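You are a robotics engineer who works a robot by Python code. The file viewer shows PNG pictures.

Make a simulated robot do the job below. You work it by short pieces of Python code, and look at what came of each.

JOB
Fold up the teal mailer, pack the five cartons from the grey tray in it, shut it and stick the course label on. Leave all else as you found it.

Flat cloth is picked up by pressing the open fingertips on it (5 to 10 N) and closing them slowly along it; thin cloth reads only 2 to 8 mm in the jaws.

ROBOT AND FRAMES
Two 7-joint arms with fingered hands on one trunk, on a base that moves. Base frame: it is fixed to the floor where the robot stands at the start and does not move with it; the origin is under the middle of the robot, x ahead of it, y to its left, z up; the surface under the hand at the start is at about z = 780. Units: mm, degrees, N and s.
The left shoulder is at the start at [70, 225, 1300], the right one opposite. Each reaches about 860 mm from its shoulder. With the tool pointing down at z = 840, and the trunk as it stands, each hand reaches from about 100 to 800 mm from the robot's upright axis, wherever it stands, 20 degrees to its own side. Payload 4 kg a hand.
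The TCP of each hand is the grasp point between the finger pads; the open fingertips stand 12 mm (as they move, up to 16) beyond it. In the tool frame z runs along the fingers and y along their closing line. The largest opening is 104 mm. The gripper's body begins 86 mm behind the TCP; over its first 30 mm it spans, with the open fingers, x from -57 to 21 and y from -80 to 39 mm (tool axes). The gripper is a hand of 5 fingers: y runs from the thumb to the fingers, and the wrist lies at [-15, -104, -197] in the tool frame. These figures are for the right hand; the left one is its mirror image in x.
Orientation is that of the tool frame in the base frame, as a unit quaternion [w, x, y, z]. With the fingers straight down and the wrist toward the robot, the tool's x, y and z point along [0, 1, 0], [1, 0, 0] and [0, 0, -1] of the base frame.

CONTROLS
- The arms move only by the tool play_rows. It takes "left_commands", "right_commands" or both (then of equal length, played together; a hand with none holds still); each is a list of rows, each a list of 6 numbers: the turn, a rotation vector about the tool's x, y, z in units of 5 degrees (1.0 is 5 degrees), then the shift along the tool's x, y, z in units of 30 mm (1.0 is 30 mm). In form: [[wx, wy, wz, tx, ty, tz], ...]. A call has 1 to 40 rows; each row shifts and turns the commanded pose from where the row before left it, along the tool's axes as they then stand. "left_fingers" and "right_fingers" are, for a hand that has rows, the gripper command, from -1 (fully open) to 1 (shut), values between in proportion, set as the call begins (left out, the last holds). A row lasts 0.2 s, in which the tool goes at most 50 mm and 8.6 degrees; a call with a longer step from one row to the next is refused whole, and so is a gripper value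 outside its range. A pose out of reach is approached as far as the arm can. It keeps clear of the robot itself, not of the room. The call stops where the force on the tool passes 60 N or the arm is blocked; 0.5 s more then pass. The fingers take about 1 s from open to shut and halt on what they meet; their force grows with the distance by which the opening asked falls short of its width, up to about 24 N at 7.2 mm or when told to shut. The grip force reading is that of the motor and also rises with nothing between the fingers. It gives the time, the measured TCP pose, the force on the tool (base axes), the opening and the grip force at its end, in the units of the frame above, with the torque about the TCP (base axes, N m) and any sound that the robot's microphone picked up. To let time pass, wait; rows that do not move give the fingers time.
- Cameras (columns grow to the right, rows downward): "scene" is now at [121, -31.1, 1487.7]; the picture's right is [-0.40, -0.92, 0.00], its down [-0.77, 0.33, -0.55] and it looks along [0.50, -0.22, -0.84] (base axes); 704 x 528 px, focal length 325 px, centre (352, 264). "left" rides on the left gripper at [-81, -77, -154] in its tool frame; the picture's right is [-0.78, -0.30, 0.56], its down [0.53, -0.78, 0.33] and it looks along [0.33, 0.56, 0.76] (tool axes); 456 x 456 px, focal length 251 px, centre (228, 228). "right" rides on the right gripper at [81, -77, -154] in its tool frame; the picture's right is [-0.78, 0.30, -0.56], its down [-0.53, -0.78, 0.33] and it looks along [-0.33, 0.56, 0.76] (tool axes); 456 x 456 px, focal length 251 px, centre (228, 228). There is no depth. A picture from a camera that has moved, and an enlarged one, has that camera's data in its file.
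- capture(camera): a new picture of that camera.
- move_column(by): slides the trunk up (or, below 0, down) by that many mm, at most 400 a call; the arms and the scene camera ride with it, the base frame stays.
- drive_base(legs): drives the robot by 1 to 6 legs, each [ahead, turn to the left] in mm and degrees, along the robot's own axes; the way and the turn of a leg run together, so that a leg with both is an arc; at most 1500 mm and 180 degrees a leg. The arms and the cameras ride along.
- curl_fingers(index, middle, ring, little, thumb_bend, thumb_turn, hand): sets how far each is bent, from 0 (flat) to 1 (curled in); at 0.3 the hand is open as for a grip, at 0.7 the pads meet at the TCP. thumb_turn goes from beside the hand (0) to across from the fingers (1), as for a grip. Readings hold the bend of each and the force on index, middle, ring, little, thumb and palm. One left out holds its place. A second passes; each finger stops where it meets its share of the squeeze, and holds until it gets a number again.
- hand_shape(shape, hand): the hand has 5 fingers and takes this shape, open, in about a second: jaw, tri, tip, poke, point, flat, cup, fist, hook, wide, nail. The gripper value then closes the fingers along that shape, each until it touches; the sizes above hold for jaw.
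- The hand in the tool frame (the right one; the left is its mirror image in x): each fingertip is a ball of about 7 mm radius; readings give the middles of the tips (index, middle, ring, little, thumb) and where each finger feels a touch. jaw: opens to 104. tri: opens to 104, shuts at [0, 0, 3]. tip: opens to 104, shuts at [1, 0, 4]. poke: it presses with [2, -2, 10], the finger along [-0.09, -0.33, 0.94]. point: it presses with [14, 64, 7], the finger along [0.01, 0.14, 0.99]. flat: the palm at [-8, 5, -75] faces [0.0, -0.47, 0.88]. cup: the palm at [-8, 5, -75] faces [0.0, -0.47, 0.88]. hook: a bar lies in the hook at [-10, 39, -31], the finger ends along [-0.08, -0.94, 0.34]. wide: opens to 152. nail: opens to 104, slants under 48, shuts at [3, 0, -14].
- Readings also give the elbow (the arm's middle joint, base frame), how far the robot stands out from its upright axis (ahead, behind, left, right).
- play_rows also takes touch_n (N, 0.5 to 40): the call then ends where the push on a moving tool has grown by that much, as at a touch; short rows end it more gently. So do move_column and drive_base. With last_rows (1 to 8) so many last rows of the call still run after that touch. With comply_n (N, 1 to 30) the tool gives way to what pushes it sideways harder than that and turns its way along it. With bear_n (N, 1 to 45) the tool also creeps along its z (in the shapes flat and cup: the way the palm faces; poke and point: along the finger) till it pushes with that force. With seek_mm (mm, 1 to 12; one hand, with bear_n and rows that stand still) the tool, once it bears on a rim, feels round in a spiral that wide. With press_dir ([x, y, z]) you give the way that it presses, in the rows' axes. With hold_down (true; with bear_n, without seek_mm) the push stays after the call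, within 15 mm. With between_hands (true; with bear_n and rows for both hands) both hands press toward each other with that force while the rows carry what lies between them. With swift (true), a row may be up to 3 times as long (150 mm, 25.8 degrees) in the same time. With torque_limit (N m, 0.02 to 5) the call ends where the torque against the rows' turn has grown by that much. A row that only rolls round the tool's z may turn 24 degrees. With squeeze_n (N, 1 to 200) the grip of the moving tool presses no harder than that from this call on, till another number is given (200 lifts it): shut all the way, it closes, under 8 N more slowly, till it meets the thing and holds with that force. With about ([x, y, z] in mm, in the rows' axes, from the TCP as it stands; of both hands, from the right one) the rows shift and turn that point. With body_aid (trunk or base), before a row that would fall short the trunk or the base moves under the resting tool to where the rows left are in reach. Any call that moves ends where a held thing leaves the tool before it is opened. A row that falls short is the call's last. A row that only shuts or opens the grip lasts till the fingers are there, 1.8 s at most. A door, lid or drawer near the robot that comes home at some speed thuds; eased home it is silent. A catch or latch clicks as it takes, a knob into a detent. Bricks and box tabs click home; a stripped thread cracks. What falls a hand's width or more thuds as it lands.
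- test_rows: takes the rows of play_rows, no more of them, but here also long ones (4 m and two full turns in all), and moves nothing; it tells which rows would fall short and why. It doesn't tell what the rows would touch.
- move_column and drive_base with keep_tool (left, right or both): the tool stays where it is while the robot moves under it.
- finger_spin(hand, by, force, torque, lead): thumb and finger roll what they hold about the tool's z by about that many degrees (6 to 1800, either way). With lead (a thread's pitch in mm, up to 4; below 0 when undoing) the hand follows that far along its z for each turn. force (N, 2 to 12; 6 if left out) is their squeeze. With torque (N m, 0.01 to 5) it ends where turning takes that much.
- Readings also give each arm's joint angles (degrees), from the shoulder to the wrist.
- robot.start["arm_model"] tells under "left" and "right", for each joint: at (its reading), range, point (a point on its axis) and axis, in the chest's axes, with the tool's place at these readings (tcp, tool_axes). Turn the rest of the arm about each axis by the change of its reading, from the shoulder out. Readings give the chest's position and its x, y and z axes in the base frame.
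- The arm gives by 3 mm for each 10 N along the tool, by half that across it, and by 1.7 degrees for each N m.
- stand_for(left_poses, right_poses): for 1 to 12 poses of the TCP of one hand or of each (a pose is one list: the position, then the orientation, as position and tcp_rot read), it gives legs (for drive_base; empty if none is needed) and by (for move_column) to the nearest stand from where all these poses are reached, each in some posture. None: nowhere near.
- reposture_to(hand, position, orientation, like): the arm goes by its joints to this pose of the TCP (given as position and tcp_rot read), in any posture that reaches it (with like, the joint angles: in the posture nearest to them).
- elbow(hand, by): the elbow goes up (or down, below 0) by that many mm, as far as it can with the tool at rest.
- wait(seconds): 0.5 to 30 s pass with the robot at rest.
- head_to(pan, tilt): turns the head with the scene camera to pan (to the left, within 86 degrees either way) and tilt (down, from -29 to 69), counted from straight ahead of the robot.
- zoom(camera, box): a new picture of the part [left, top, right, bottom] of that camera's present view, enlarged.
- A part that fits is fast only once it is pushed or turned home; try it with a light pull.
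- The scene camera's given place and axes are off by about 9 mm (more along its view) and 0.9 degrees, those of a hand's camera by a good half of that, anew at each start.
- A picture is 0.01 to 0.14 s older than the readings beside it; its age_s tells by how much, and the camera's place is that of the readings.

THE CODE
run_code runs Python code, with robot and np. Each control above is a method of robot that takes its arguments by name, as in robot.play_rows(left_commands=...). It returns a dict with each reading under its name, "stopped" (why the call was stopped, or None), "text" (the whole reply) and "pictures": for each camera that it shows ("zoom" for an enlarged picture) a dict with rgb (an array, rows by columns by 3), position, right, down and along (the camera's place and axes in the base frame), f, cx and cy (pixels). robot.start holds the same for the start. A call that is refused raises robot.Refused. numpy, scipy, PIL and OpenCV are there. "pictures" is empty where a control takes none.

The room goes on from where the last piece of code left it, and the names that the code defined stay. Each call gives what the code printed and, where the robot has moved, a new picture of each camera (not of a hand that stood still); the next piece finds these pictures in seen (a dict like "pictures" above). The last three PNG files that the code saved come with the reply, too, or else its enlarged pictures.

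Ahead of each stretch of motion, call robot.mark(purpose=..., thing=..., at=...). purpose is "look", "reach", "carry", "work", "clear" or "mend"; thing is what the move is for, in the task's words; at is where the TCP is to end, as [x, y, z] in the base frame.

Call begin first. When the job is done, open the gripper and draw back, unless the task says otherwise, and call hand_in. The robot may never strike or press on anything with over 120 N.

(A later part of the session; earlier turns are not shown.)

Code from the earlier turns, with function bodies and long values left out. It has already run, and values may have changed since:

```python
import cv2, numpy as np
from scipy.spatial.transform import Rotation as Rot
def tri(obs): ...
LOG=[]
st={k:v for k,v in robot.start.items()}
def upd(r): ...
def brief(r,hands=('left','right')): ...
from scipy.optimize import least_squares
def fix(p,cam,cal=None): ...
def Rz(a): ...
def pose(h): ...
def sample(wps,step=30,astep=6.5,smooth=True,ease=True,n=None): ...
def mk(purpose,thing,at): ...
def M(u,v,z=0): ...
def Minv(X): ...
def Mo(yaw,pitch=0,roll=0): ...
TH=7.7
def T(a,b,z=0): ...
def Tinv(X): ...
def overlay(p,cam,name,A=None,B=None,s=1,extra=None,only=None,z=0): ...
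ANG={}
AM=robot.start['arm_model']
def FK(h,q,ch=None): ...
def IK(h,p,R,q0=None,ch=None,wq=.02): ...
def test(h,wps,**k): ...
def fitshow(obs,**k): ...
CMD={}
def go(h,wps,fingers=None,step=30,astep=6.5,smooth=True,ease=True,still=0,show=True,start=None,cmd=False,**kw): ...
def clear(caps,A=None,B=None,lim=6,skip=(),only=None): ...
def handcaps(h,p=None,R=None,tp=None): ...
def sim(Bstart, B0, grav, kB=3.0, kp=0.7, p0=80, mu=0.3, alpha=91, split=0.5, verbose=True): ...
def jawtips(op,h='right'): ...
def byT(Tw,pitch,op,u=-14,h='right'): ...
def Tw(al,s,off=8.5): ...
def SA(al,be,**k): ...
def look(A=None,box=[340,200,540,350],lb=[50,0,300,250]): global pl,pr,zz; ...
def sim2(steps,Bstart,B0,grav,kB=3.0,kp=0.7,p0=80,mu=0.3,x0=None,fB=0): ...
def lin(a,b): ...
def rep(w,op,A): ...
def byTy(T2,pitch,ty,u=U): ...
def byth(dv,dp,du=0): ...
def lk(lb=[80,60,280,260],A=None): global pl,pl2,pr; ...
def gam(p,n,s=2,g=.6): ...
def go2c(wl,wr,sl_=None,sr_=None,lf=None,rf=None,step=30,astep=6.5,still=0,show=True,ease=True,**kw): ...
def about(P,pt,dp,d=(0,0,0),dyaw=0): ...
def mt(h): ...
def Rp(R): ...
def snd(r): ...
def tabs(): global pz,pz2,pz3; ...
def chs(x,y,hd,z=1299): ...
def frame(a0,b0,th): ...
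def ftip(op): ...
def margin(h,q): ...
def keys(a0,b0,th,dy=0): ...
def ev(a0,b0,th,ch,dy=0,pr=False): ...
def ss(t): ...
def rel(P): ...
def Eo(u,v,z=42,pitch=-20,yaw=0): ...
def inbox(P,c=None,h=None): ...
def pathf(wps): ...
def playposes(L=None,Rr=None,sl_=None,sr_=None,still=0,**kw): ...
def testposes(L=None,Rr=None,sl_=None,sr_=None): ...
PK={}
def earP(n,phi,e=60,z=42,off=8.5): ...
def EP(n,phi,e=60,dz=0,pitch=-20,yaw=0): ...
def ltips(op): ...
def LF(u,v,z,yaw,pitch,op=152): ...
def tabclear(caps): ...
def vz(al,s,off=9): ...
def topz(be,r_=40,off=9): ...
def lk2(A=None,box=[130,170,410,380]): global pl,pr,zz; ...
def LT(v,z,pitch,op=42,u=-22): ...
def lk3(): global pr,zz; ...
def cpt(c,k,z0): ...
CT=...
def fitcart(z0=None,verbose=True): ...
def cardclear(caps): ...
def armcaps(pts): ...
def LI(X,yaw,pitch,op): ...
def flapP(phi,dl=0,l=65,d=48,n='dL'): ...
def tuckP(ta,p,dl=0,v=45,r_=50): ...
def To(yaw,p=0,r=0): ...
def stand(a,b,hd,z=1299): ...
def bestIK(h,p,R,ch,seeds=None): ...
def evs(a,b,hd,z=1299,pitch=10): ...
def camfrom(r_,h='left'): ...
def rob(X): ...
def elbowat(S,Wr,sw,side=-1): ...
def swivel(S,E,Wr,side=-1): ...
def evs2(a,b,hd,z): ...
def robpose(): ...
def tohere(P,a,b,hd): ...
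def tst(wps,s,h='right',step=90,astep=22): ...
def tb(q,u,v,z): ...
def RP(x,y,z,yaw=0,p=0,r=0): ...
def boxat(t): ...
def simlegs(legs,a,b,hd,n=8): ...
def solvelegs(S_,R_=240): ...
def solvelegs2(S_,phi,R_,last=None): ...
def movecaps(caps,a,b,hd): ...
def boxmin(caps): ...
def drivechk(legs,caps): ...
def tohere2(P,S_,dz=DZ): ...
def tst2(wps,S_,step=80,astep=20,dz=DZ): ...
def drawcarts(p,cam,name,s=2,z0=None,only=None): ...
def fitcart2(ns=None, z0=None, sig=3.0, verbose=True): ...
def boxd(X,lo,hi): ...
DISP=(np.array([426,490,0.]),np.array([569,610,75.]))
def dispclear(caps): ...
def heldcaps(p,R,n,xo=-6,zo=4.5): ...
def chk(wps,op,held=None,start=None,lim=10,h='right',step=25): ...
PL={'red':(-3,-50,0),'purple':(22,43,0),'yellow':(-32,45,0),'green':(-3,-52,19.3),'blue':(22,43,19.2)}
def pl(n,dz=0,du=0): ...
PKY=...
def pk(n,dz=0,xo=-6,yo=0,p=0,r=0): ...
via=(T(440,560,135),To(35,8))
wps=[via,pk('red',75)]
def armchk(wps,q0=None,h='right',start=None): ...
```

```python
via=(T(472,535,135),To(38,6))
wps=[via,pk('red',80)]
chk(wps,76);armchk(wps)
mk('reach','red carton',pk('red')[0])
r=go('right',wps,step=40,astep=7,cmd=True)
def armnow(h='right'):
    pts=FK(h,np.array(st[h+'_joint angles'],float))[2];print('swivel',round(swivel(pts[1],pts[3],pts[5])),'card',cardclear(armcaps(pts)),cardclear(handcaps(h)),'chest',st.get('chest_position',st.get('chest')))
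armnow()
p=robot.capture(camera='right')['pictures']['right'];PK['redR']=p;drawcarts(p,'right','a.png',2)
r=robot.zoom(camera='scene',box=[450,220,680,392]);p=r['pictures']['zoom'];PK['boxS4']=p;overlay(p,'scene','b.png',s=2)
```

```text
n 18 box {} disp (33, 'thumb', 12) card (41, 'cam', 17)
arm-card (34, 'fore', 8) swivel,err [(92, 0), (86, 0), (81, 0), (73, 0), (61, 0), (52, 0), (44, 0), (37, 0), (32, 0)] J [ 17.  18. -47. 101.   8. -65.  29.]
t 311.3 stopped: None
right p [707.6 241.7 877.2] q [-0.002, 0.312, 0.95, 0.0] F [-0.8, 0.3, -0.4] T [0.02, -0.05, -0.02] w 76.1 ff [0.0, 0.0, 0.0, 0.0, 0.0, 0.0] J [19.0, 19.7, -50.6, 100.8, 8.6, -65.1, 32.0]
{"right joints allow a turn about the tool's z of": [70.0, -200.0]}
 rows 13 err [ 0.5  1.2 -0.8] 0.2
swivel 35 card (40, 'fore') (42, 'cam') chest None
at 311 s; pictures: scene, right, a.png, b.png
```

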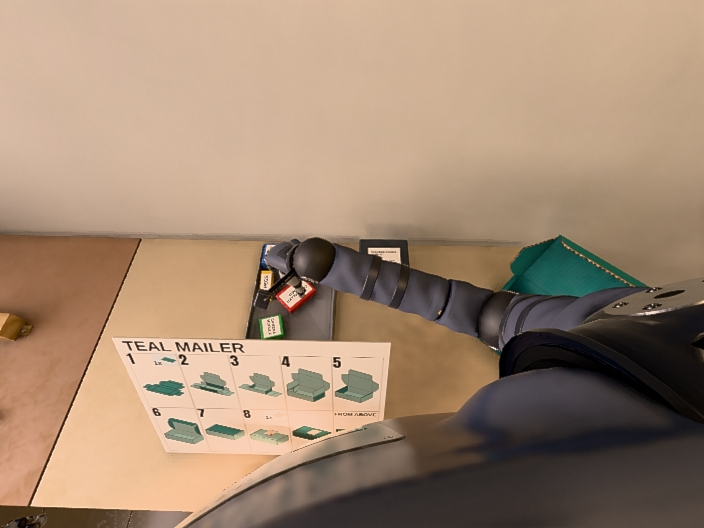

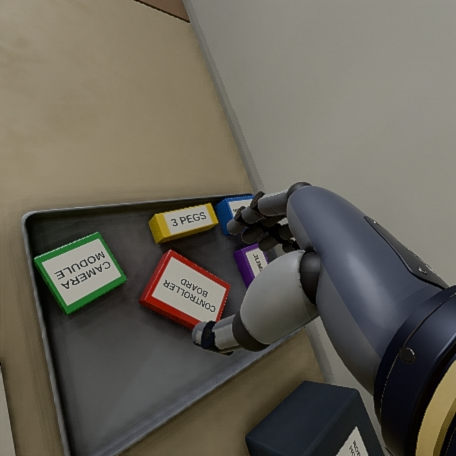

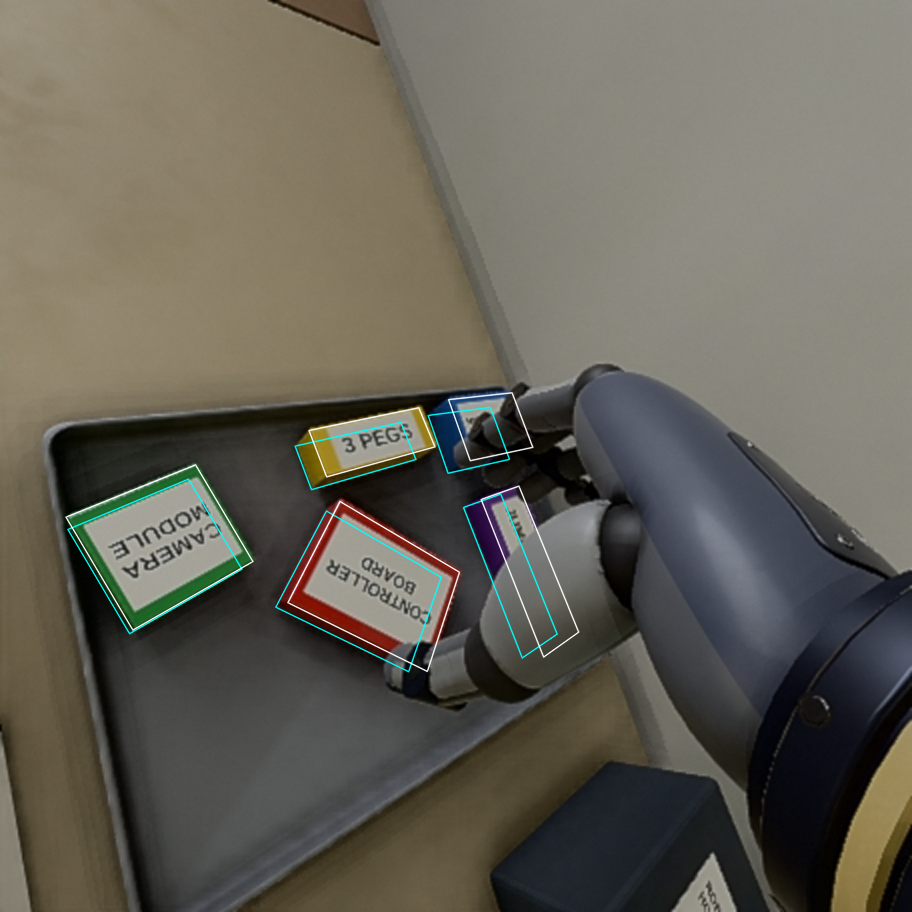

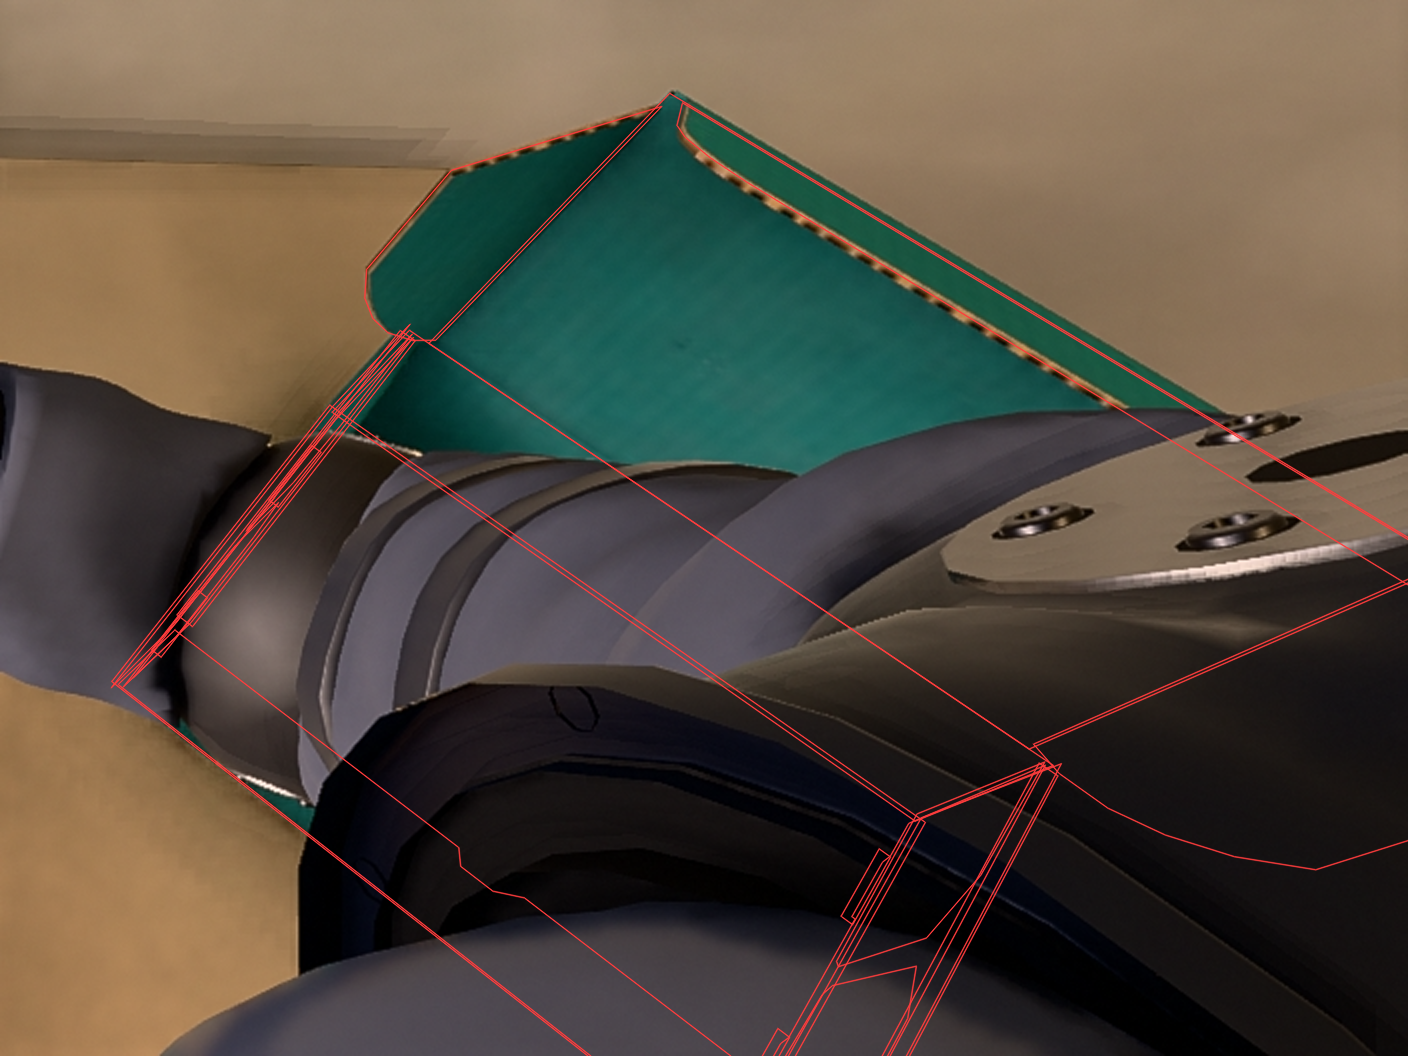

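```python
armchk([pk('red')])
r=go('right',[pk('red',0.5)],step=25,cmd=True);armnow()
def grip(g=1,sq=12,h='right'):
    r=upd(robot.play_rows(**{h+'_commands':[[0.]*6],h+'_fingers':g},squeeze_n=sq));LOG.append(r);brief(r,(h,));print(st[h+'_fingertips']);return r
if not r['stopped'] and abs(r['right_wrist_force'][2])<4: grip()
```

```text
arm-card (32, 'fore', 1) swivel,err [(35, 0), (35, 0)] J [ 17.  17. -52.  87.   5. -51.  33.]
t 312.8 stopped: None
right p [705.9 240.9 797.5] q [-0.001, 0.312, 0.95, 0.001] F [-0.5, -0.5, 0.7] T [0.01, 0.0, 0.02] w 76.1 ff [0.0, 0.0, 0.0, 0.0, 0.1, 0.1] J [16.1, 17.0, -51.7, 87.1, 4.5, -51.6, 32.3]
{"right joints allow a turn about the tool's z of": [60.0, -130.0]}
 rows 5 err [-1.2  0.4 -1. ] 0.2
swivel 34 card (31, 'fore') (69, 'cam') chest None
t 314.4 stopped: None
right p [706.2 240.7 797.6] q [-0.001, 0.313, 0.95, 0.001] F [0.8, 0.4, 0.5] T [-0.02, 0.04, -0.01] w 50.0 ff [6.1, 2.8, 2.2, 0.1, 11.2, 0.1] J [16.1, 17.0, -51.7, 87.1, 4.4, -51.6, 32.3]
{'left_mean force': [-0.09, -0.22, 0.07], 'right_mean force': [-0.14, 0.16, -0.01], 'right_touch': [[6.3, 26.7, 4.5], [-10.6, 26.4, 4.0], [-26.5, 26.3, -0.2], None, [1.6, -29.0, 3.2]], "right joints allow a turn about the tool's z of": [60.0, -130.0]}
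[[5.0, 32.3, 4.5], [-10.9, 32.1, 5.1], [-28.0, 31.7, 0.2], [-42.6, 28.7, -12.5], [1.1, -34.2, 3.2]]
at 314 s; pictures: scene, right
```

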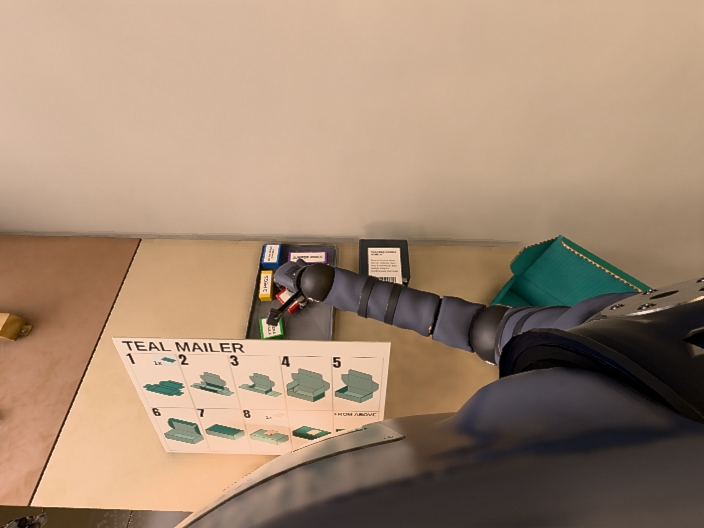

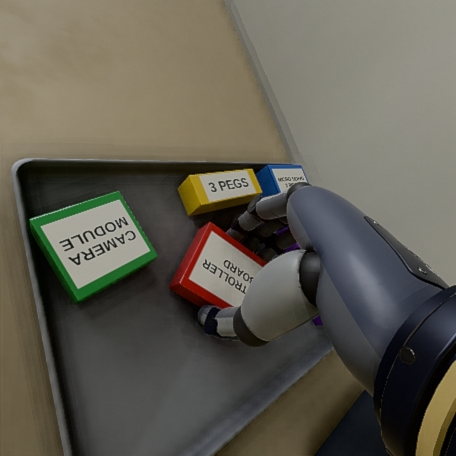

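```python
def carrypath(n,hz=100,hu=-18):
    u,v,z=PL[n]
    return [pk(n,60),(T(465,640,125),To(.65*PKY[n]+5)),(T(455,500,130),To(.3*PKY[n]+5)),(M(-30,150,122),Mo(22)),(M(hu,v+6+10,hz),Mo(0))]
wps=carrypath('red')
chk(wps+[pl('red',30,-3),pl('red')],52,'red',lim=14);q=armchk(wps+[pl('red')]);test('right',wps+[pl('red')])
print(len(sample([CMD['right']]+wps,step=40,astep=7)))
```

```text
n 32 box {'f3m-dL': (12, 19), 'f3d-dL': (13, 19), 'f1p-dL': (2, 20), 'f1m-dL': (3, 20), 'f1d-dL': (10, 20), 'f2p-dL': (5, 20), 'f2m-dL': (6, 20), 'f2d-dL': (9, 20), 'f0p-dL': (9, 21), 'f0m-dL': (10, 21), 'f0d-base': (5, 31), 'f1d-base': (4, 31), 'f2d-base': (8, 31), 'thumb-base': (4, 31), 'cart-base': (1, 31)} disp (33, 'cart', 6) card (43, 'cam', 2)
arm-card (33, 'fore', 0) swivel,err [(35, 0), (36, 0), (41, 0), (47, 0), (52, 0), (60, 0), (69, 0), (74, 0), (78, 0), (80, 0), (85, 0), (93, 0), (92, 0), (90, 0), (90, 0), (87, 0)] J [-55.  15.  28. 107.  -3. -40.  66.]
every row is in reach
21
at 314 s; pictures: scene
```

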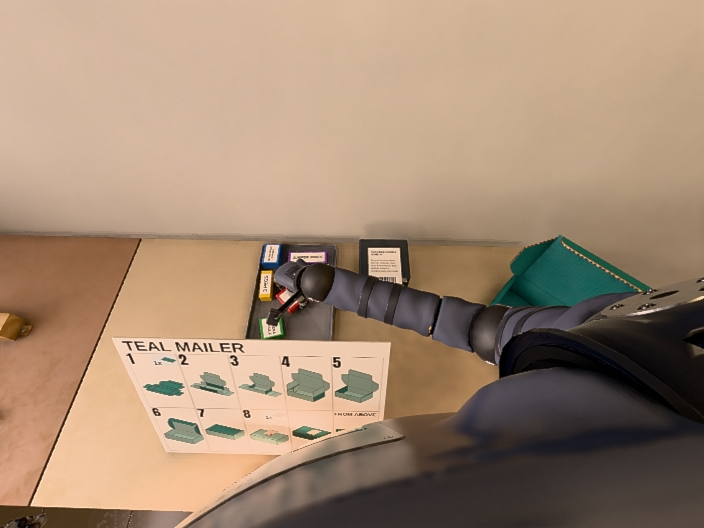

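```python
def carrypath(n,hz=100,hu=-18):
    u,v,z=PL[n]
    return [pk(n,60),(T(465,640,125),To(.65*PKY[n]+5)),(T(440,500,130),To(.3*PKY[n]+5)),(M(-56,150,120),Mo(22)),(M(hu,v+6+10,hz),Mo(0))]
wps=carrypath('red')
chk(wps+[pl('red',30,-3),pl('red')],52,'red',lim=25);q=armchk(wps+[pl('red')]);test('right',wps+[pl('red')])
print(len(sample([CMD['right']]+wps,step=40,astep=7)))
```

```text
n 32 box {'f1p-B': (20, 31), 'f1m-B': (21, 31), 'f1p-lid': (23, 30), 'f1m-lid': (24, 30), 'f3m-sR': (22, 30), 'f3d-sR': (23, 30), 'f3m-iR': (22, 30), 'f3d-iR': (23, 30), 'f0m-base': (20, 31), 'f0d-base': (5, 31), 'f1m-base': (17, 31), 'f1d-base': (4, 31), 'f2m-base': (23, 31), 'f2d-base': (8, 31), 'f3d-base': (24, 31), 'thumb-base': (4, 31), 'cart-base': (1, 31), 'f3p-eBR': (24, 31), 'f3p-sR': (21, 31), 'f3p-iR': (21, 31)} disp (33, 'cart', 6) card (43, 'cam', 2)
arm-card (33, 'fore', 0) swivel,err [(35, 0), (36, 0), (41, 0), (47, 0), (52, 0), (59, 0), (68, 0), (73, 0), (76, 0), (79, 0), (86, 0), (96, 0), (91, 0), (90, 0), (90, 0), (87, 0)] J [-55.  15.  28. 107.  -3. -40.  66.]
every row is in reach
21
at 314 s; pictures: scene
```

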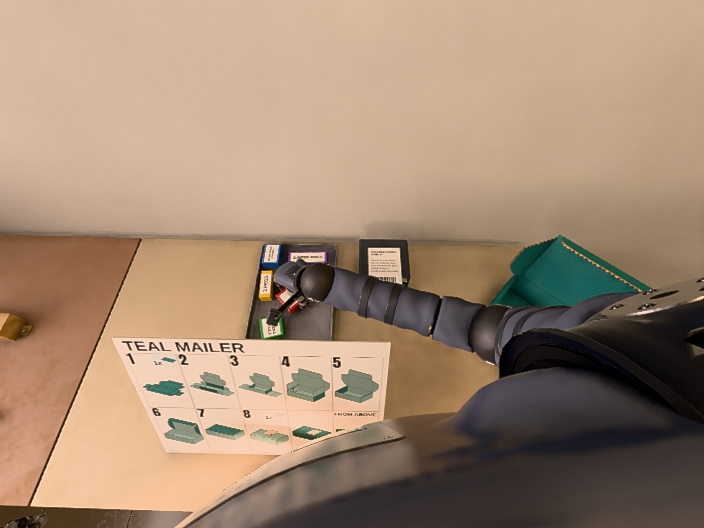

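```python
def armchk(wps,q0=None,h='right',start=None):
    q=np.array(st[h+'_joint angles'] if q0 is None else q0,float);best=(999,);sw=[];bx={}
    for i,(p,R) in enumerate(sample([start or CMD[h]]+wps,step=50,astep=12,ease=False)):
        q,e=IK(h,p,R,q);pts=FK(h,q)[2];c=cardclear(armcaps(pts));best=min(best,c+(i,));sw.append((round(swivel(pts[1],pts[3],pts[5])),round(e)))
        for k,v in clear(armcaps(pts),lim=40).items(): bx[k]=min(v,bx.get(k,99))
    print('arm-card',best,'arm-box',bx,'swivel,err',sw,'J',q.round());return q
armchk(wps+[pl('red')])
mk('carry','red carton',pl('red')[0])
r=go('right',wps,step=40,astep=7,cmd=True);armnow()
p=robot.capture(camera='right')['pictures']['right'];PK['boxR5']=p;overlay(p,'right','a.png',s=2)
```

```text
arm-card (33, 'fore', 0) arm-box {} swivel,err [(35, 0), (36, 0), (41, 0), (47, 0), (52, 0), (59, 0), (68, 0), (73, 0), (76, 0), (79, 0), (86, 0), (96, 0), (91, 0), (90, 0), (90, 0), (87, 0)] J [-55.  15.  28. 107.  -3. -40.  66.]
t 319.2 stopped: None
right p [ 649.5 -352.2  883.8] q [-0.001, 0.886, 0.465, -0.002] F [0.2, 0.0, -0.9] T [0.01, -0.01, 0.0] w 49.0 ff [6.1, 3.2, 2.3, 0.1, 11.7, 0.0] J [-66.7, 18.6, 32.0, 125.3, 1.9, -50.3, 71.4]
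{'right_touch': [[6.1, 26.3, 3.8], [-10.3, 25.9, 4.1], [-26.8, 26.6, 0.0], None, [0.4, -27.8, 2.8]], "right joints allow a turn about the tool's z of": [360.0, -260.0]}
 rows 21 err [ 1.3 -1.6  1. ] 0.3
swivel 94 card (274, 'fore') (235, 'cam') chest None
at 319 s; pictures: scene, right, a.png
```

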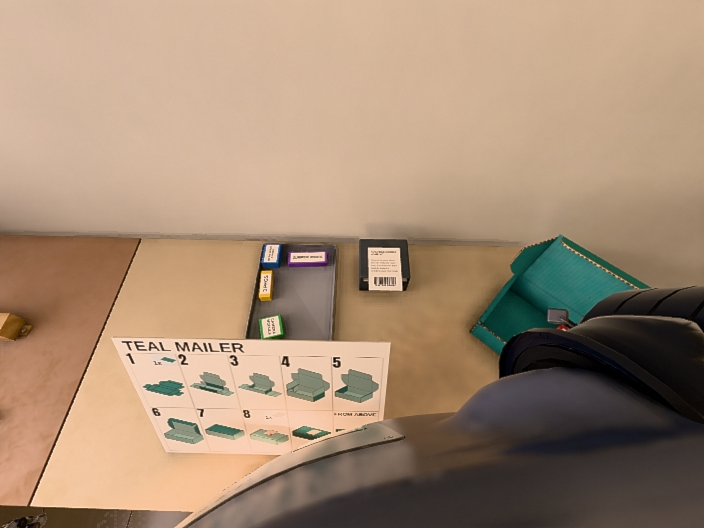

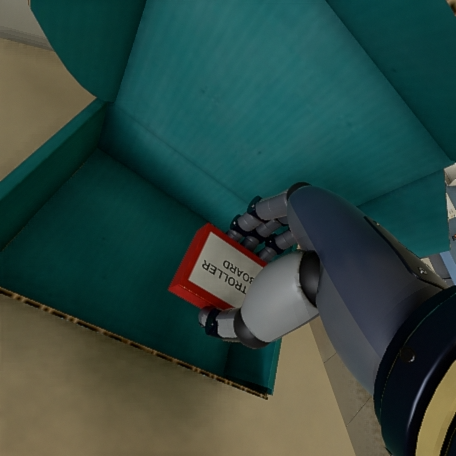

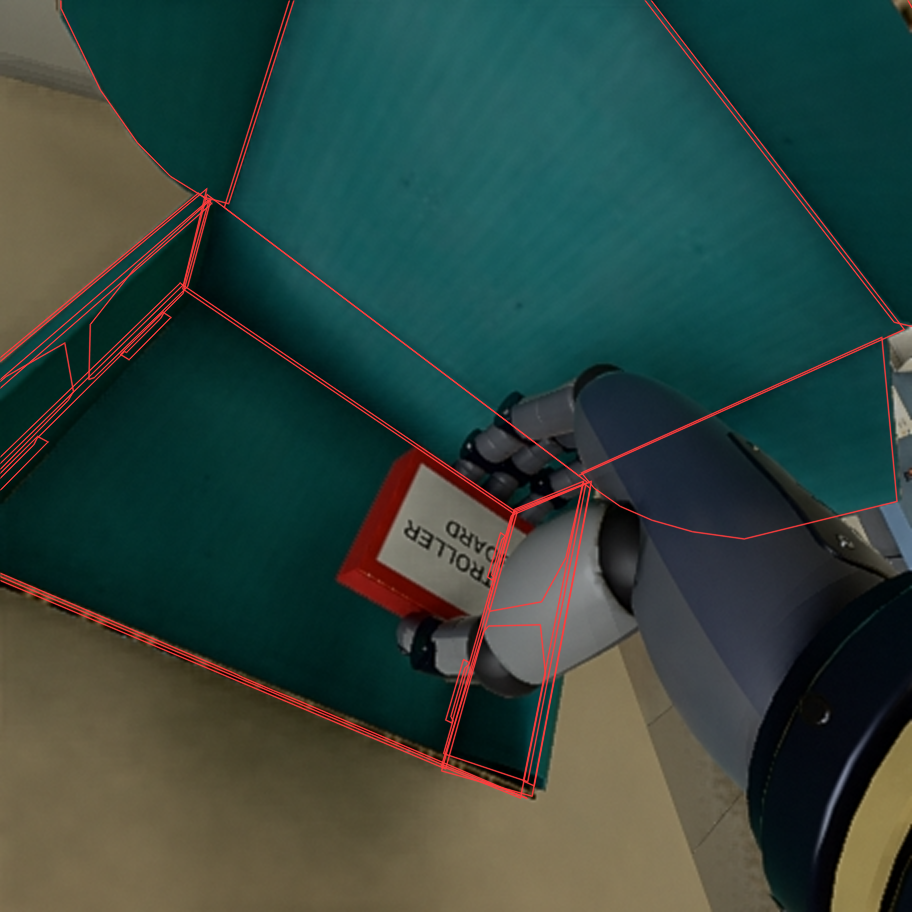

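```python
fitshow([(PK['boxS3'],'scene',{'lidL':(672,92),'baseFL':(116,688),'Lflap1':(450,174),'Lflap2':(367,268)},2),
 (PK['boxR3'],'right',{'baseFL':(349,720)},2),(PK['boxR5'],'right',{'FwallR':(535,798),'Lflap2':(59,8)},2)],free=['lid','dL','F'])
r=go('right',[pl('red',30,-3),pl('red',-1.5)],step=22,still=1,cmd=True);print(Minv(pose('right')[0]))
```

```text
c [ 681.8 -332.5] h -34.52 z/tilt [782.8   0.    0. ] {'lid': np.float64(-1.8), 'dL': np.float64(53.6), 'F': np.float64(87.3)}
{'baseFL': (0.1, 1.5), 'FwallR': (-3.7, -0.2)}
moved [-0.5  0.4  0. ] 0.05
t 320.6 stopped: None
right p [ 654.2 -367.3  796.9] q [0.0, 0.885, 0.466, -0.002] F [-1.0, -0.2, 1.0] T [-0.01, -0.02, 0.01] w 48.8 ff [6.2, 2.9, 1.9, 0.0, 11.3, 0.1] J [-53.7, 12.3, 30.1, 107.3, -1.4, -39.9, 61.9]
{'right_touch': [[5.8, 26.7, 4.3], [-10.6, 25.1, 4.0], [-27.4, 25.0, -0.2], None, [1.3, -28.9, 3.8]], "right joints allow a turn about the tool's z of": [240.0, -30.0]}
 rows 7 err [-0.2 -0.2  0.1] 0.2
[ -3.  -44.3  14.1]
at 321 s; pictures: scene, right
```

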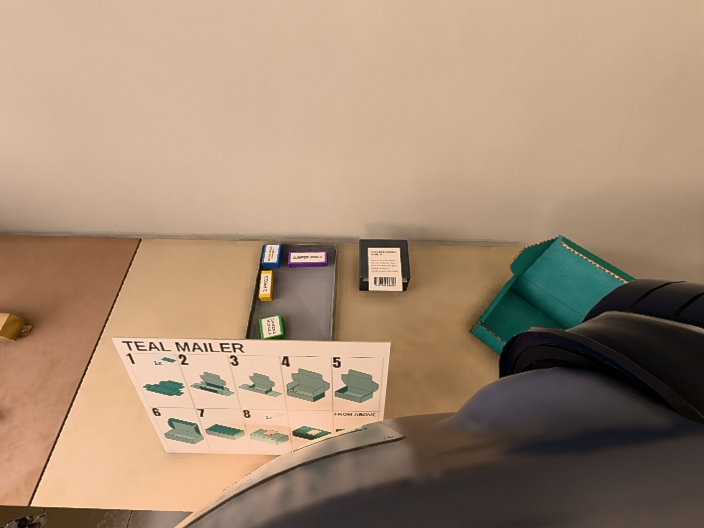

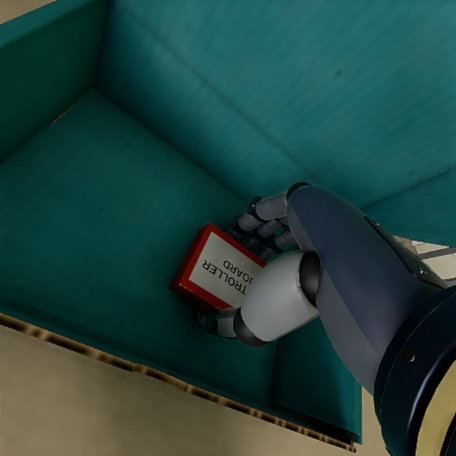

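```python
print(list(PK.keys()))
p=robot.start['pictures']['scene'];gam(p,'a.png',2,.8)
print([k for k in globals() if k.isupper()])
```

```text
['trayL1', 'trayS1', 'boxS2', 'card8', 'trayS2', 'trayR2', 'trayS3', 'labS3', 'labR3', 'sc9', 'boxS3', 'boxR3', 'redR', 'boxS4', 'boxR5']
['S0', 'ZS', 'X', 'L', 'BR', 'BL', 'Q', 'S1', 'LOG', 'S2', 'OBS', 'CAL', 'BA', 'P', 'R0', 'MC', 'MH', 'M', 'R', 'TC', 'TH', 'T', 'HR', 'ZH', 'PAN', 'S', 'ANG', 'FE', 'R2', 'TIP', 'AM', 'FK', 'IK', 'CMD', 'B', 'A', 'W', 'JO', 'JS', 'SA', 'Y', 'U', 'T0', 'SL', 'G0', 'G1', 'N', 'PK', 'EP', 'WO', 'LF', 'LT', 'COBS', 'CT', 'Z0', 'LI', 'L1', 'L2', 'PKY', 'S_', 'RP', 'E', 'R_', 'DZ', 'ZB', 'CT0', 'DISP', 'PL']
at 321 s; pictures: a.png
```

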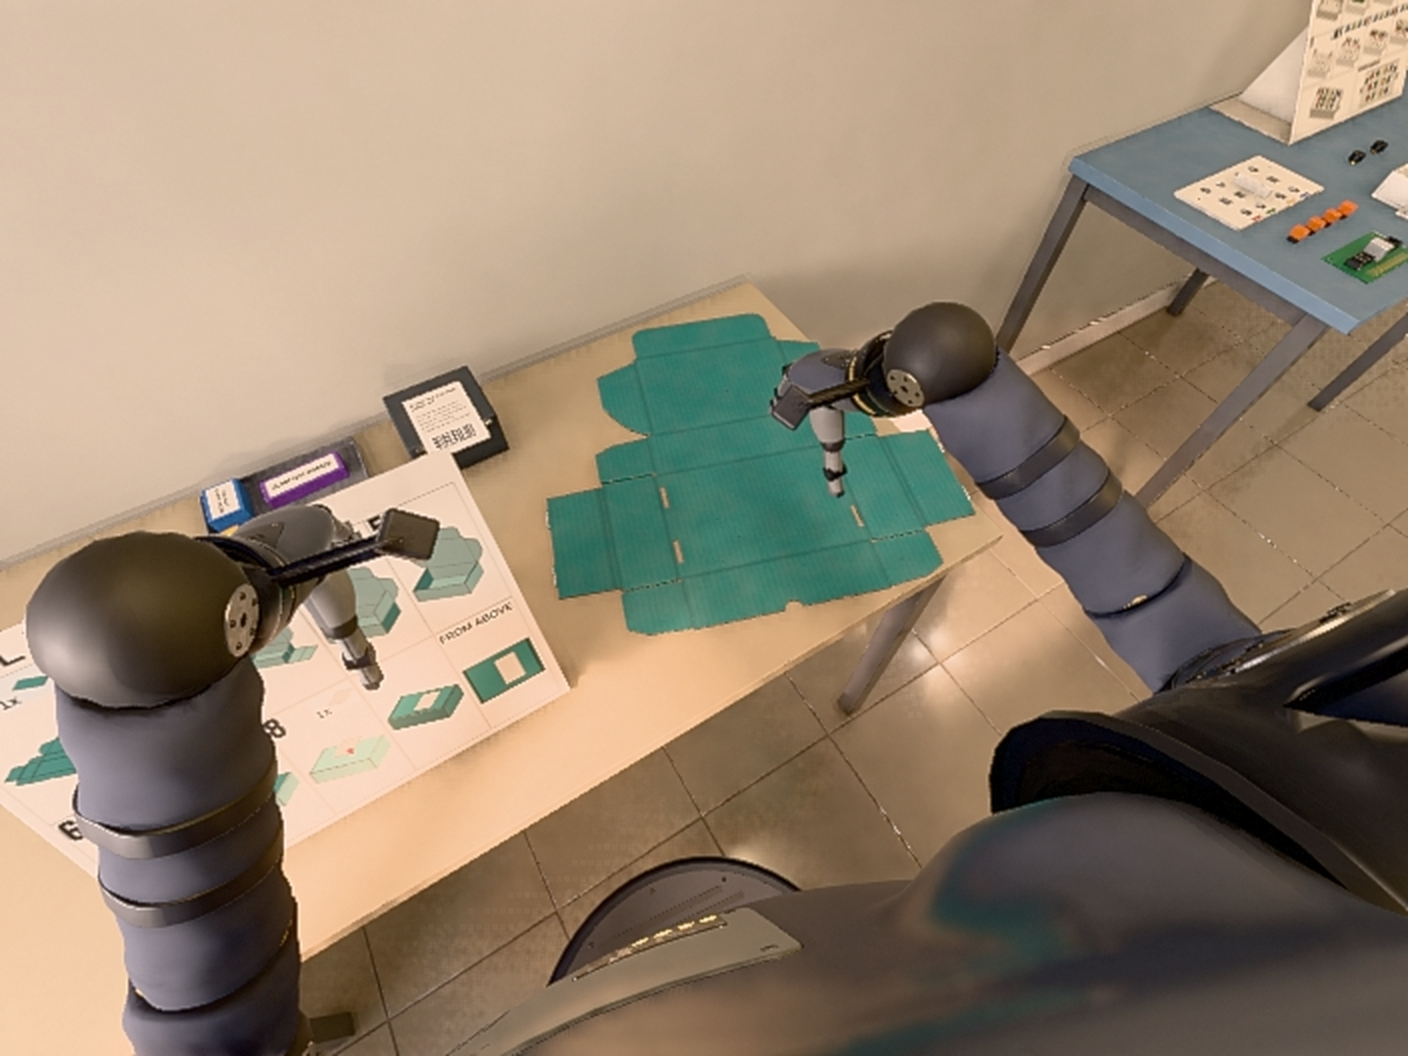

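```python
q=fix(robot.start['pictures']['scene'],'scene')
print('skirting foot',tb(q,1030,374,0),tb(q,1165,306,0),'table back',tb(q,750,283,780),tb(q,520,366,780))
qs=fix(PK['trayS3'],'scene');qr=fix(PK['redR'],'right')
# rim corners by two views
def rimpt(a,b): return Tinv(tri([(qs,a[0]/2,a[1]/2),(qr,b[0]/2,b[1]/2)])[0] if isinstance(tri([(qs,a[0]/2,a[1]/2),(qr,b[0]/2,b[1]/2)]),tuple) else tri([(qs,a[0]/2,a[1]/2),(qr,b[0]/2,b[1]/2)]))
for z in (796,800,804):
    print(z,'scene far',tb(qs,600,92,z),tb(qs,1000,99,z),'left',tb(qs,345,250,z),tb(qs,285,560,z),tb(qs,212,930,z),'right',tb(qs,1066,500,z),'| hand left',tb(qr,100,428,z),tb(qr,430,397,z),'near',tb(qr,75,600,z),tb(qr,125,860,z),'right',tb(qr,300,860,z))
def backpath(n,m,dz=60,**k):
    u,v,z=PL[m]
    return [(M(u-6,v+8,z+65),Mo(0)),(M(-30,v+25,112),Mo(3)),(M(-56,150,120),Mo(22)),(T(440,500,130),To(.3*PKY[n]+5)),(T(CT_a(n)*.6+186,640,125),To(.65*PKY[n]+5)),pk(n,dz,**k)]
CT_a=lambda n:Tinv(np.array([*CT[n][:2],780]))[0]
wps=backpath('purple','red',yo=3)
chk(wps,64,lim=15);armchk(wps+[pk('purple',yo=3)]);test('right',wps+[pk('purple',yo=3)])
```

```text
skirting foot [599.0, -1154.0] [592.0, -1819.0] table back [594.0, -3.0] [609.0, 413.0]
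796 scene far [584.0, 805.0] [584.0, 696.0] left [532.0, 867.0] [442.0, 868.0] [346.0, 869.0] right [463.0, 672.0] | hand left [339.0, 867.0] [515.0, 865.0] near [319.0, 798.0] [319.0, 706.0] right [372.0, 673.0]
800 scene far [581.0, 804.0] [581.0, 695.0] left [530.0, 866.0] [440.0, 866.0] [344.0, 867.0] right [461.0, 672.0] | hand left [338.0, 865.0] [512.0, 864.0] near [319.0, 798.0] [319.0, 707.0] right [372.0, 675.0]
804 scene far [579.0, 803.0] [579.0, 695.0] left [528.0, 864.0] [438.0, 865.0] [343.0, 866.0] right [459.0, 671.0] | hand left [338.0, 863.0] [508.0, 862.0] near [319.0, 797.0] [319.0, 708.0] right [371.0, 676.0]
n 29 box {} disp (41, 'thumb', 22) card (76, 'cam', 15)
arm-card (-11, 'fore', 15) arm-box {} swivel,err [(86, 0), (88, 0), (83, 0), (73, 0), (61, 0), (51, 0), (44, 0), (38, 0), (33, 0), (25, 0), (19, 0), (15, 0), (11, 0), (8, 0), (6, 0), (6, 0)] J [ 16.  -3. -27.  70. -25. -62.  55.]
every row is in reach
at 321 s; pictures: scene
```

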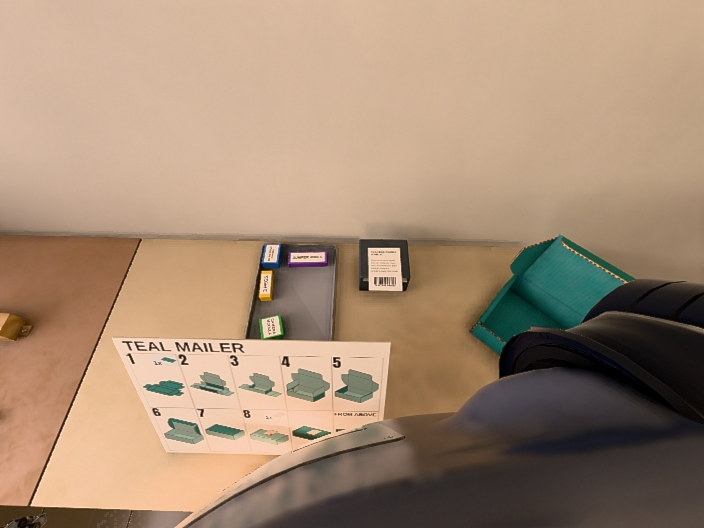

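```python
def IKs(h,p,R,sw,q0=None,ch=None):
    q0=np.array(st[h+'_joint angles'] if q0 is None else q0,float);rg=np.array(AM[h]['range']);side=-1 if h=='right' else 1
    def f(q):
        a,B,pts=FK(h,q,ch);return np.concatenate([a-p,np.degrees(Rot.from_matrix(R.T@B).as_rotvec())*3,[(swivel(pts[1],pts[3],pts[5],side)-sw)*.5]])
    s=least_squares(f,np.clip(q0,rg[:,0]+1.01,rg[:,1]-1.01),bounds=(rg[:,0]+1,rg[:,1]-1))
    return s.x,np.linalg.norm(s.fun[:6])
print(np.array(AM['right']['range']).tolist())
for n,pt in(('purple',4),('green',0),('yellow',0),('blue',0)):
  for dz in(80,0):
    o=[]
    for sw in(5,15,25,35,45,55):
        q,e=IKs('right',*pk(n,dz,p=pt),sw,[16,10,-40,80,-10,-55,40]);pts=FK('right',q)[2];o.append((sw,cardclear(armcaps(pts))[0],round(e),int(pts[3][2])))
    print(n,dz,o,q.round(),cardclear(handcaps('right',*pk(n,dz,p=pt),jawtips(60))))
for op in(104,48): print(op,max(max(a[1],b[1])+r_ for a,b,r_,n in handcaps('right',np.zeros(3),np.eye(3),jawtips(op))))
```

```text
[[-66.0, 170.0], [-23.0, 147.0], [-147.0, 147.0], [2.0, 144.0], [-164.0, 164.0], [-115.0, 115.0], [-172.0, 172.0]]
purple 80 [(5, -18, 0, 1034), (15, 5, 0, 1039), (25, 30, 0, 1049), (35, 55, 0, 1064), (45, 78, 0, 1082), (55, 98, 0, 1105)] [ 39.  20. -69.  85.   2. -79.  84.] (136, 'wrist')
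purple 0 [(5, -12, 0, 1035), (15, 3, 0, 1038), (25, 21, 0, 1046), (35, 39, 0, 1057), (45, 57, 0, 1071), (55, 75, 0, 1088)] [ 35.  15. -71.  70.  -3. -68.  89.] (143, 'wrist')
green 80 [(5, -21, 0, 1025), (15, 0, 0, 1031), (25, 21, 0, 1041), (35, 42, 0, 1057), (45, 63, 0, 1077), (55, 83, 0, 1101)] [ 36.  23. -70.  95.  55. -53. -23.] (15, 'cam')
green 0 [(5, -18, 0, 1025), (15, 1, 0, 1029), (25, 17, 0, 1037), (35, 32, 0, 1049), (45, 47, 0, 1065), (55, 62, 0, 1083)] [ 33.  19. -73.  80.  57. -43. -32.] (47, 'cam')
yellow 80 [(5, -5, 0, 1052), (15, 22, 0, 1056), (25, 49, 0, 1065), (35, 75, 0, 1079), (45, 101, 0, 1096), (55, 122, 0, 1117)] [ 42.  17. -65.  76.  61. -51. -27.] (104, 'cam')
yellow 0 [(5, -10, 0, 1054), (15, 12, 0, 1057), (25, 34, 0, 1064), (35, 55, 0, 1073), (45, 75, 0, 1086), (55, 94, 0, 1101)] [ 39.  12. -67.  59.  66. -41. -40.] (125, 'cam')
blue 80 [(5, 24, 0, 1087), (15, 44, 0, 1091), (25, 67, 0, 1098), (35, 90, 0, 1108), (45, 114, 0, 1122), (55, 134, 0, 1138)] [ 48.  13. -61.  57.  70. -50. -40.] (183, 'cam')
blue 0 [(5, 40, 0, 1103), (15, 49, 0, 1105), (25, 61, 0, 1109), (35, 74, 0, 1114), (45, 87, 0, 1121), (55, 100, 0, 1130)] [ 47.   5. -63.  35.  81. -41. -59.] (196, 'cam')
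104 74.14556326381255
48 63.271688694565626
at 321 s; pictures: none, as the robot has not moved
```

```python
def jchk(q1,q2,op,h='right',held=None,n=16):
    bx={};dm=cm=am=(999,);P_=[]
    for i,t in enumerate(np.linspace(0,1,n)):
        p,R,pts=FK(h,q1+(q2-q1)*t);C=handcaps(h,p,R,jawtips(op,h))
        for k,v in clear(C+armcaps(pts),lim=25).items(): bx[k]=min(v,bx.get(k,99))
        dm=min(dm,dispclear(C)+(i,));cm=min(cm,cardclear(C)+(i,));am=min(am,cardclear(armcaps(pts))+(i,))
        P_.append(Tinv(p).round().tolist()+[round(max(max(Tinv(a)[0],Tinv(b)[0])+r_ for a,b,r_,_ in C))])
    print('box',bx,'disp',dm,'card',cm,'arm',am);print(P_[::2])
ex=backpath('purple','red')[:3]
q1=armchk(ex)
pre=(pk('purple',65,yo=3,p=6)[0]+Rz(TH)@[-12,0,0],pk('purple',65,yo=3,p=6)[1])
q2,e=IKs('right',*pre,35,[16,10,-40,80,-10,-55,40]);print(q2.round(),e)
jchk(q1,q2,64)
ex2=backpath('purple','red')[:4];q1b=armchk(ex2);jchk(q1b,q2,64)
```

```text
arm-card (155, 'fore', 5) arm-box {} swivel,err [(86, 0), (88, 0), (85, 0), (76, 0), (64, 0), (52, 0)] J [-43.  21.  15. 132.  -3. -67.  53.]
[ 25.  13. -53.  86. -14. -77.  74.] 3.7257941346464196e-13
box {} disp (-8, 'f0m', 5) card (74, 'wrist', 7) arm (23, 'fore', 11)
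[[393.0, 352.0, 123.0, 452], [409.0, 412.0, 90.0, 469], [425.0, 476.0, 68.0, 487], [440.0, 541.0, 56.0, 504], [454.0, 602.0, 52.0, 521], [470.0, 656.0, 55.0, 537], [487.0, 701.0, 62.0, 554], [511.0, 736.0, 75.0, 575]]
arm-card (93, 'fore', 8) arm-box {} swivel,err [(86, 0), (88, 0), (83, 0), (73, 0), (61, 0), (51, 0), (44, 0), (39, 0), (33, 0)] J [-22.  25.  -6. 128.  -2. -72.  39.]
box {} disp (-5, 'f2d', 7) card (78, 'cam', 0) arm (31, 'fore', 10)
[[440.0, 500.0, 130.0, 507], [449.0, 537.0, 111.0, 517], [457.0, 575.0, 96.0, 526], [465.0, 613.0, 86.0, 534], [475.0, 649.0, 79.0, 543], [485.0, 683.0, 75.0, 553], [499.0, 712.0, 75.0, 565], [515.0, 738.0, 79.0, 579]]
at 321 s; pictures: none, as the robot has not moved
```

```python
ex3=backpath('purple','red')[:4]+[(T(492,655,140),To(7,6))]
chk(ex3,64,lim=15);q1c=armchk(ex3);
pre=(pk('purple',55,yo=3,p=6)[0]+Rz(TH)@[-12,0,0],pk('purple',55,yo=3,p=6)[1])
q2,e=IKs('right',*pre,36,[16,10,-40,80,-10,-55,40]);print(q2.round(),e)
jchk(q1c,q2,64);armchk([pk('purple',yo=3,p=6)],q0=q2,start=pre)
```

```text
n 25 box {} disp (44, 'f0d', 16) card (76, 'cam', 16)
arm-card (9, 'fore', 12) arm-box {} swivel,err [(86, 0), (88, 0), (85, 0), (75, 0), (64, 0), (54, 0), (47, 0), (41, 0), (35, 0), (28, 0), (20, 0), (14, 0), (10, 0)] J [ -0.   9. -23. 113. -20. -77.  41.]
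[ 25.  13. -54.  84. -14. -76.  75.] 8.482024731758968e-12
box {} disp (62, 'thumb', 0) card (97, 'wrist', 0) arm (7, 'fore', 1)
[[492.0, 655.0, 140.0, 555], [493.0, 680.0, 132.0, 556], [494.0, 701.0, 123.0, 558], [495.0, 718.0, 114.0, 560], [498.0, 732.0, 105.0, 563], [503.0, 742.0, 95.0, 567], [510.0, 748.0, 86.0, 573], [519.0, 750.0, 77.0, 582]]
arm-card (39, 'fore', 1) arm-box {} swivel,err [(36, 0), (37, 0)] J [ 25.  10. -55.  71. -16. -66.  79.]
at 321 s; pictures: none, as the robot has not moved
```

```python
ex3=backpath('purple','red')[:3]+[(T(445,470,140),To(2,3)),(T(478,570,155),To(14,6))]
chk(ex3,64,lim=15);q1c=armchk(ex3);
jchk(q1c,q2,64);test('right',ex3)
```

```text
n 21 box {} disp (56, 'thumb', 17) card (83, 'cam', 15)
arm-card (79, 'fore', 10) arm-box {} swivel,err [(86, 0), (88, 0), (84, 0), (74, 0), (63, 0), (52, 0), (46, 0), (41, 0), (36, 0), (31, 0), (27, 0)] J [-10.  23. -14. 125.  -4. -72.  35.]
box {} disp (33, 'f2d', 5) card (95, 'cam', 0) arm (33, 'fore', 11)
[[478.0, 570.0, 155.0, 541], [481.0, 601.0, 136.0, 546], [484.0, 630.0, 120.0, 551], [488.0, 659.0, 107.0, 555], [492.0, 684.0, 95.0, 559], [498.0, 707.0, 86.0, 564], [506.0, 727.0, 78.0, 571], [518.0, 742.0, 74.0, 581]]
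every row is in reach
at 321 s; pictures: scene
```

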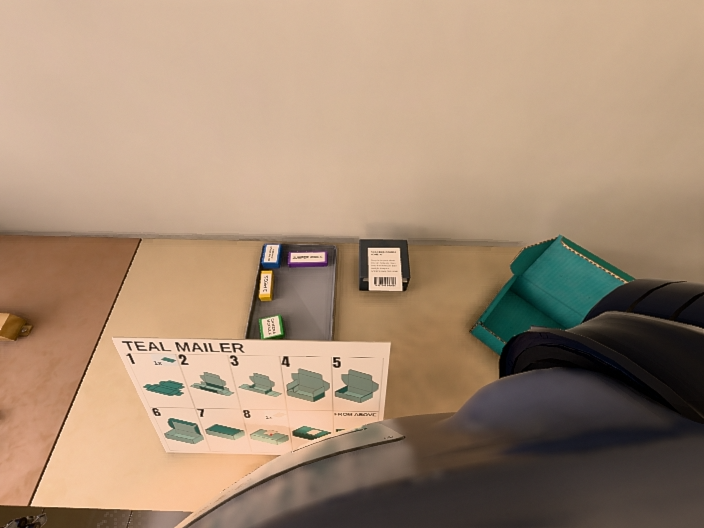

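```python
def opn(w,h='right'):
    r=upd(robot.play_rows(**{h+'_commands':[[0.]*6],h+'_fingers':1-w/52}));LOG.append(r);brief(r,(h,));return r
def repost(h,pR,q):
    p,R=pR;qq=Rot.from_matrix(R).as_quat();r=upd(robot.reposture_to(hand=h,position=[float(x) for x in p],orientation=[float(qq[3]),*map(float,qq[:3])],like=[float(x) for x in q]));LOG.append(r);CMD[h]=pR if not r['stopped'] else pose(h);brief(r,(h,));return r
mk('clear','red carton',ex3[1][0])
r=opn(64)
mk('reach','purple carton',pk('purple')[0])
r=go('right',ex3,step=40,astep=7,cmd=True);armnow()
qn=np.array(st['right_joint angles'],float);jchk(qn,q2,64)
```

```text
t 321.8 stopped: None
right p [ 653.9 -367.2  796.5] q [-0.002, 0.885, 0.465, -0.002] F [1.1, 1.0, 0.2] T [-0.01, 0.03, -0.01] w 63.9 ff [0.0, 0.1, 0.1, 0.1, 0.0, 0.1] J [-53.7, 12.3, 30.0, 107.3, -1.4, -40.0, 62.0]
{'left_mean force': [0.07, -0.36, 0.07], 'right_mean force': [-0.04, 0.09, 0.44], "right joints allow a turn about the tool's z of": [240.0, -30.0]}
t 325.2 stopped: None
right p [773.8  51.9 933.1] q [0.032, 0.561, 0.826, 0.042] F [0.5, 0.1, 0.6] T [-0.02, 0.02, -0.01] w 64.5 ff [0.0, 0.1, 0.1, 0.1, 0.1, 0.0] J [-10.4, 20.6, -13.7, 125.0, -5.2, -72.2, 32.9]
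{"right joints allow a turn about the tool's z of": [60.0, -250.0]}
 rows 15 err [-1.9  1.6 -1.9] 0.3
swivel 24 card (74, 'fore') (92, 'cam') chest None
box {} disp (37, 'f2d', 5) card (93, 'cam', 0) arm (30, 'fore', 8)
[[476.0, 573.0, 155.0, 540], [480.0, 605.0, 137.0, 545], [483.0, 635.0, 122.0, 549], [486.0, 664.0, 108.0, 553], [490.0, 689.0, 97.0, 557], [496.0, 711.0, 87.0, 563], [505.0, 729.0, 80.0, 570], [517.0, 744.0, 75.0, 581]]
at 325 s; pictures: scene, right
```

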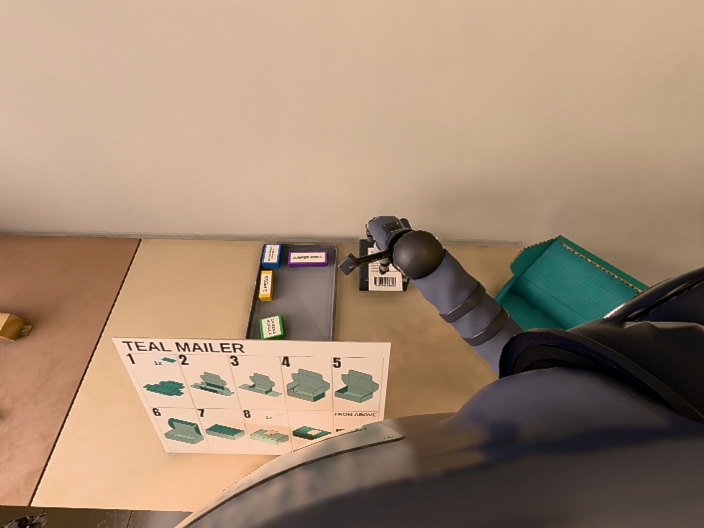

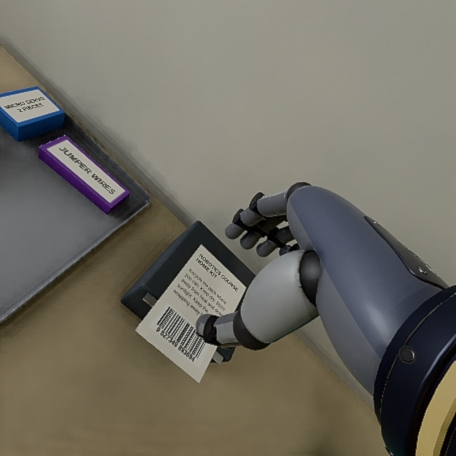

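```python
PK['labR4']=seen['right'];PK['labR4z']=robot.zoom(camera='right',box=[100,200,300,400])['pictures']['zoom']
r=repost('right',pre,q2);armnow()
p=robot.capture(camera='right')['pictures']['right'];PK['purR']=p;drawcarts(p,'right','a.png',2,only=['purple','blue','yellow'])
gam(PK['labR4z'],'b.png',2,.7)
```

```text
t 327.1 stopped: None
right p [798.2 233.9 852.5] q [0.034, 0.638, 0.768, 0.039] F [0.2, -0.3, 0.1] T [-0.01, 0.02, -0.03] w 64.5 ff [0.0, 0.0, 0.0, 0.0, 0.0, 0.1] J [23.4, 11.7, -50.9, 84.0, -15.4, -75.6, 72.8]
swivel 33 card (36, 'fore') (114, 'wrist') chest None
at 327 s; pictures: scene, right, a.png, b.png
```

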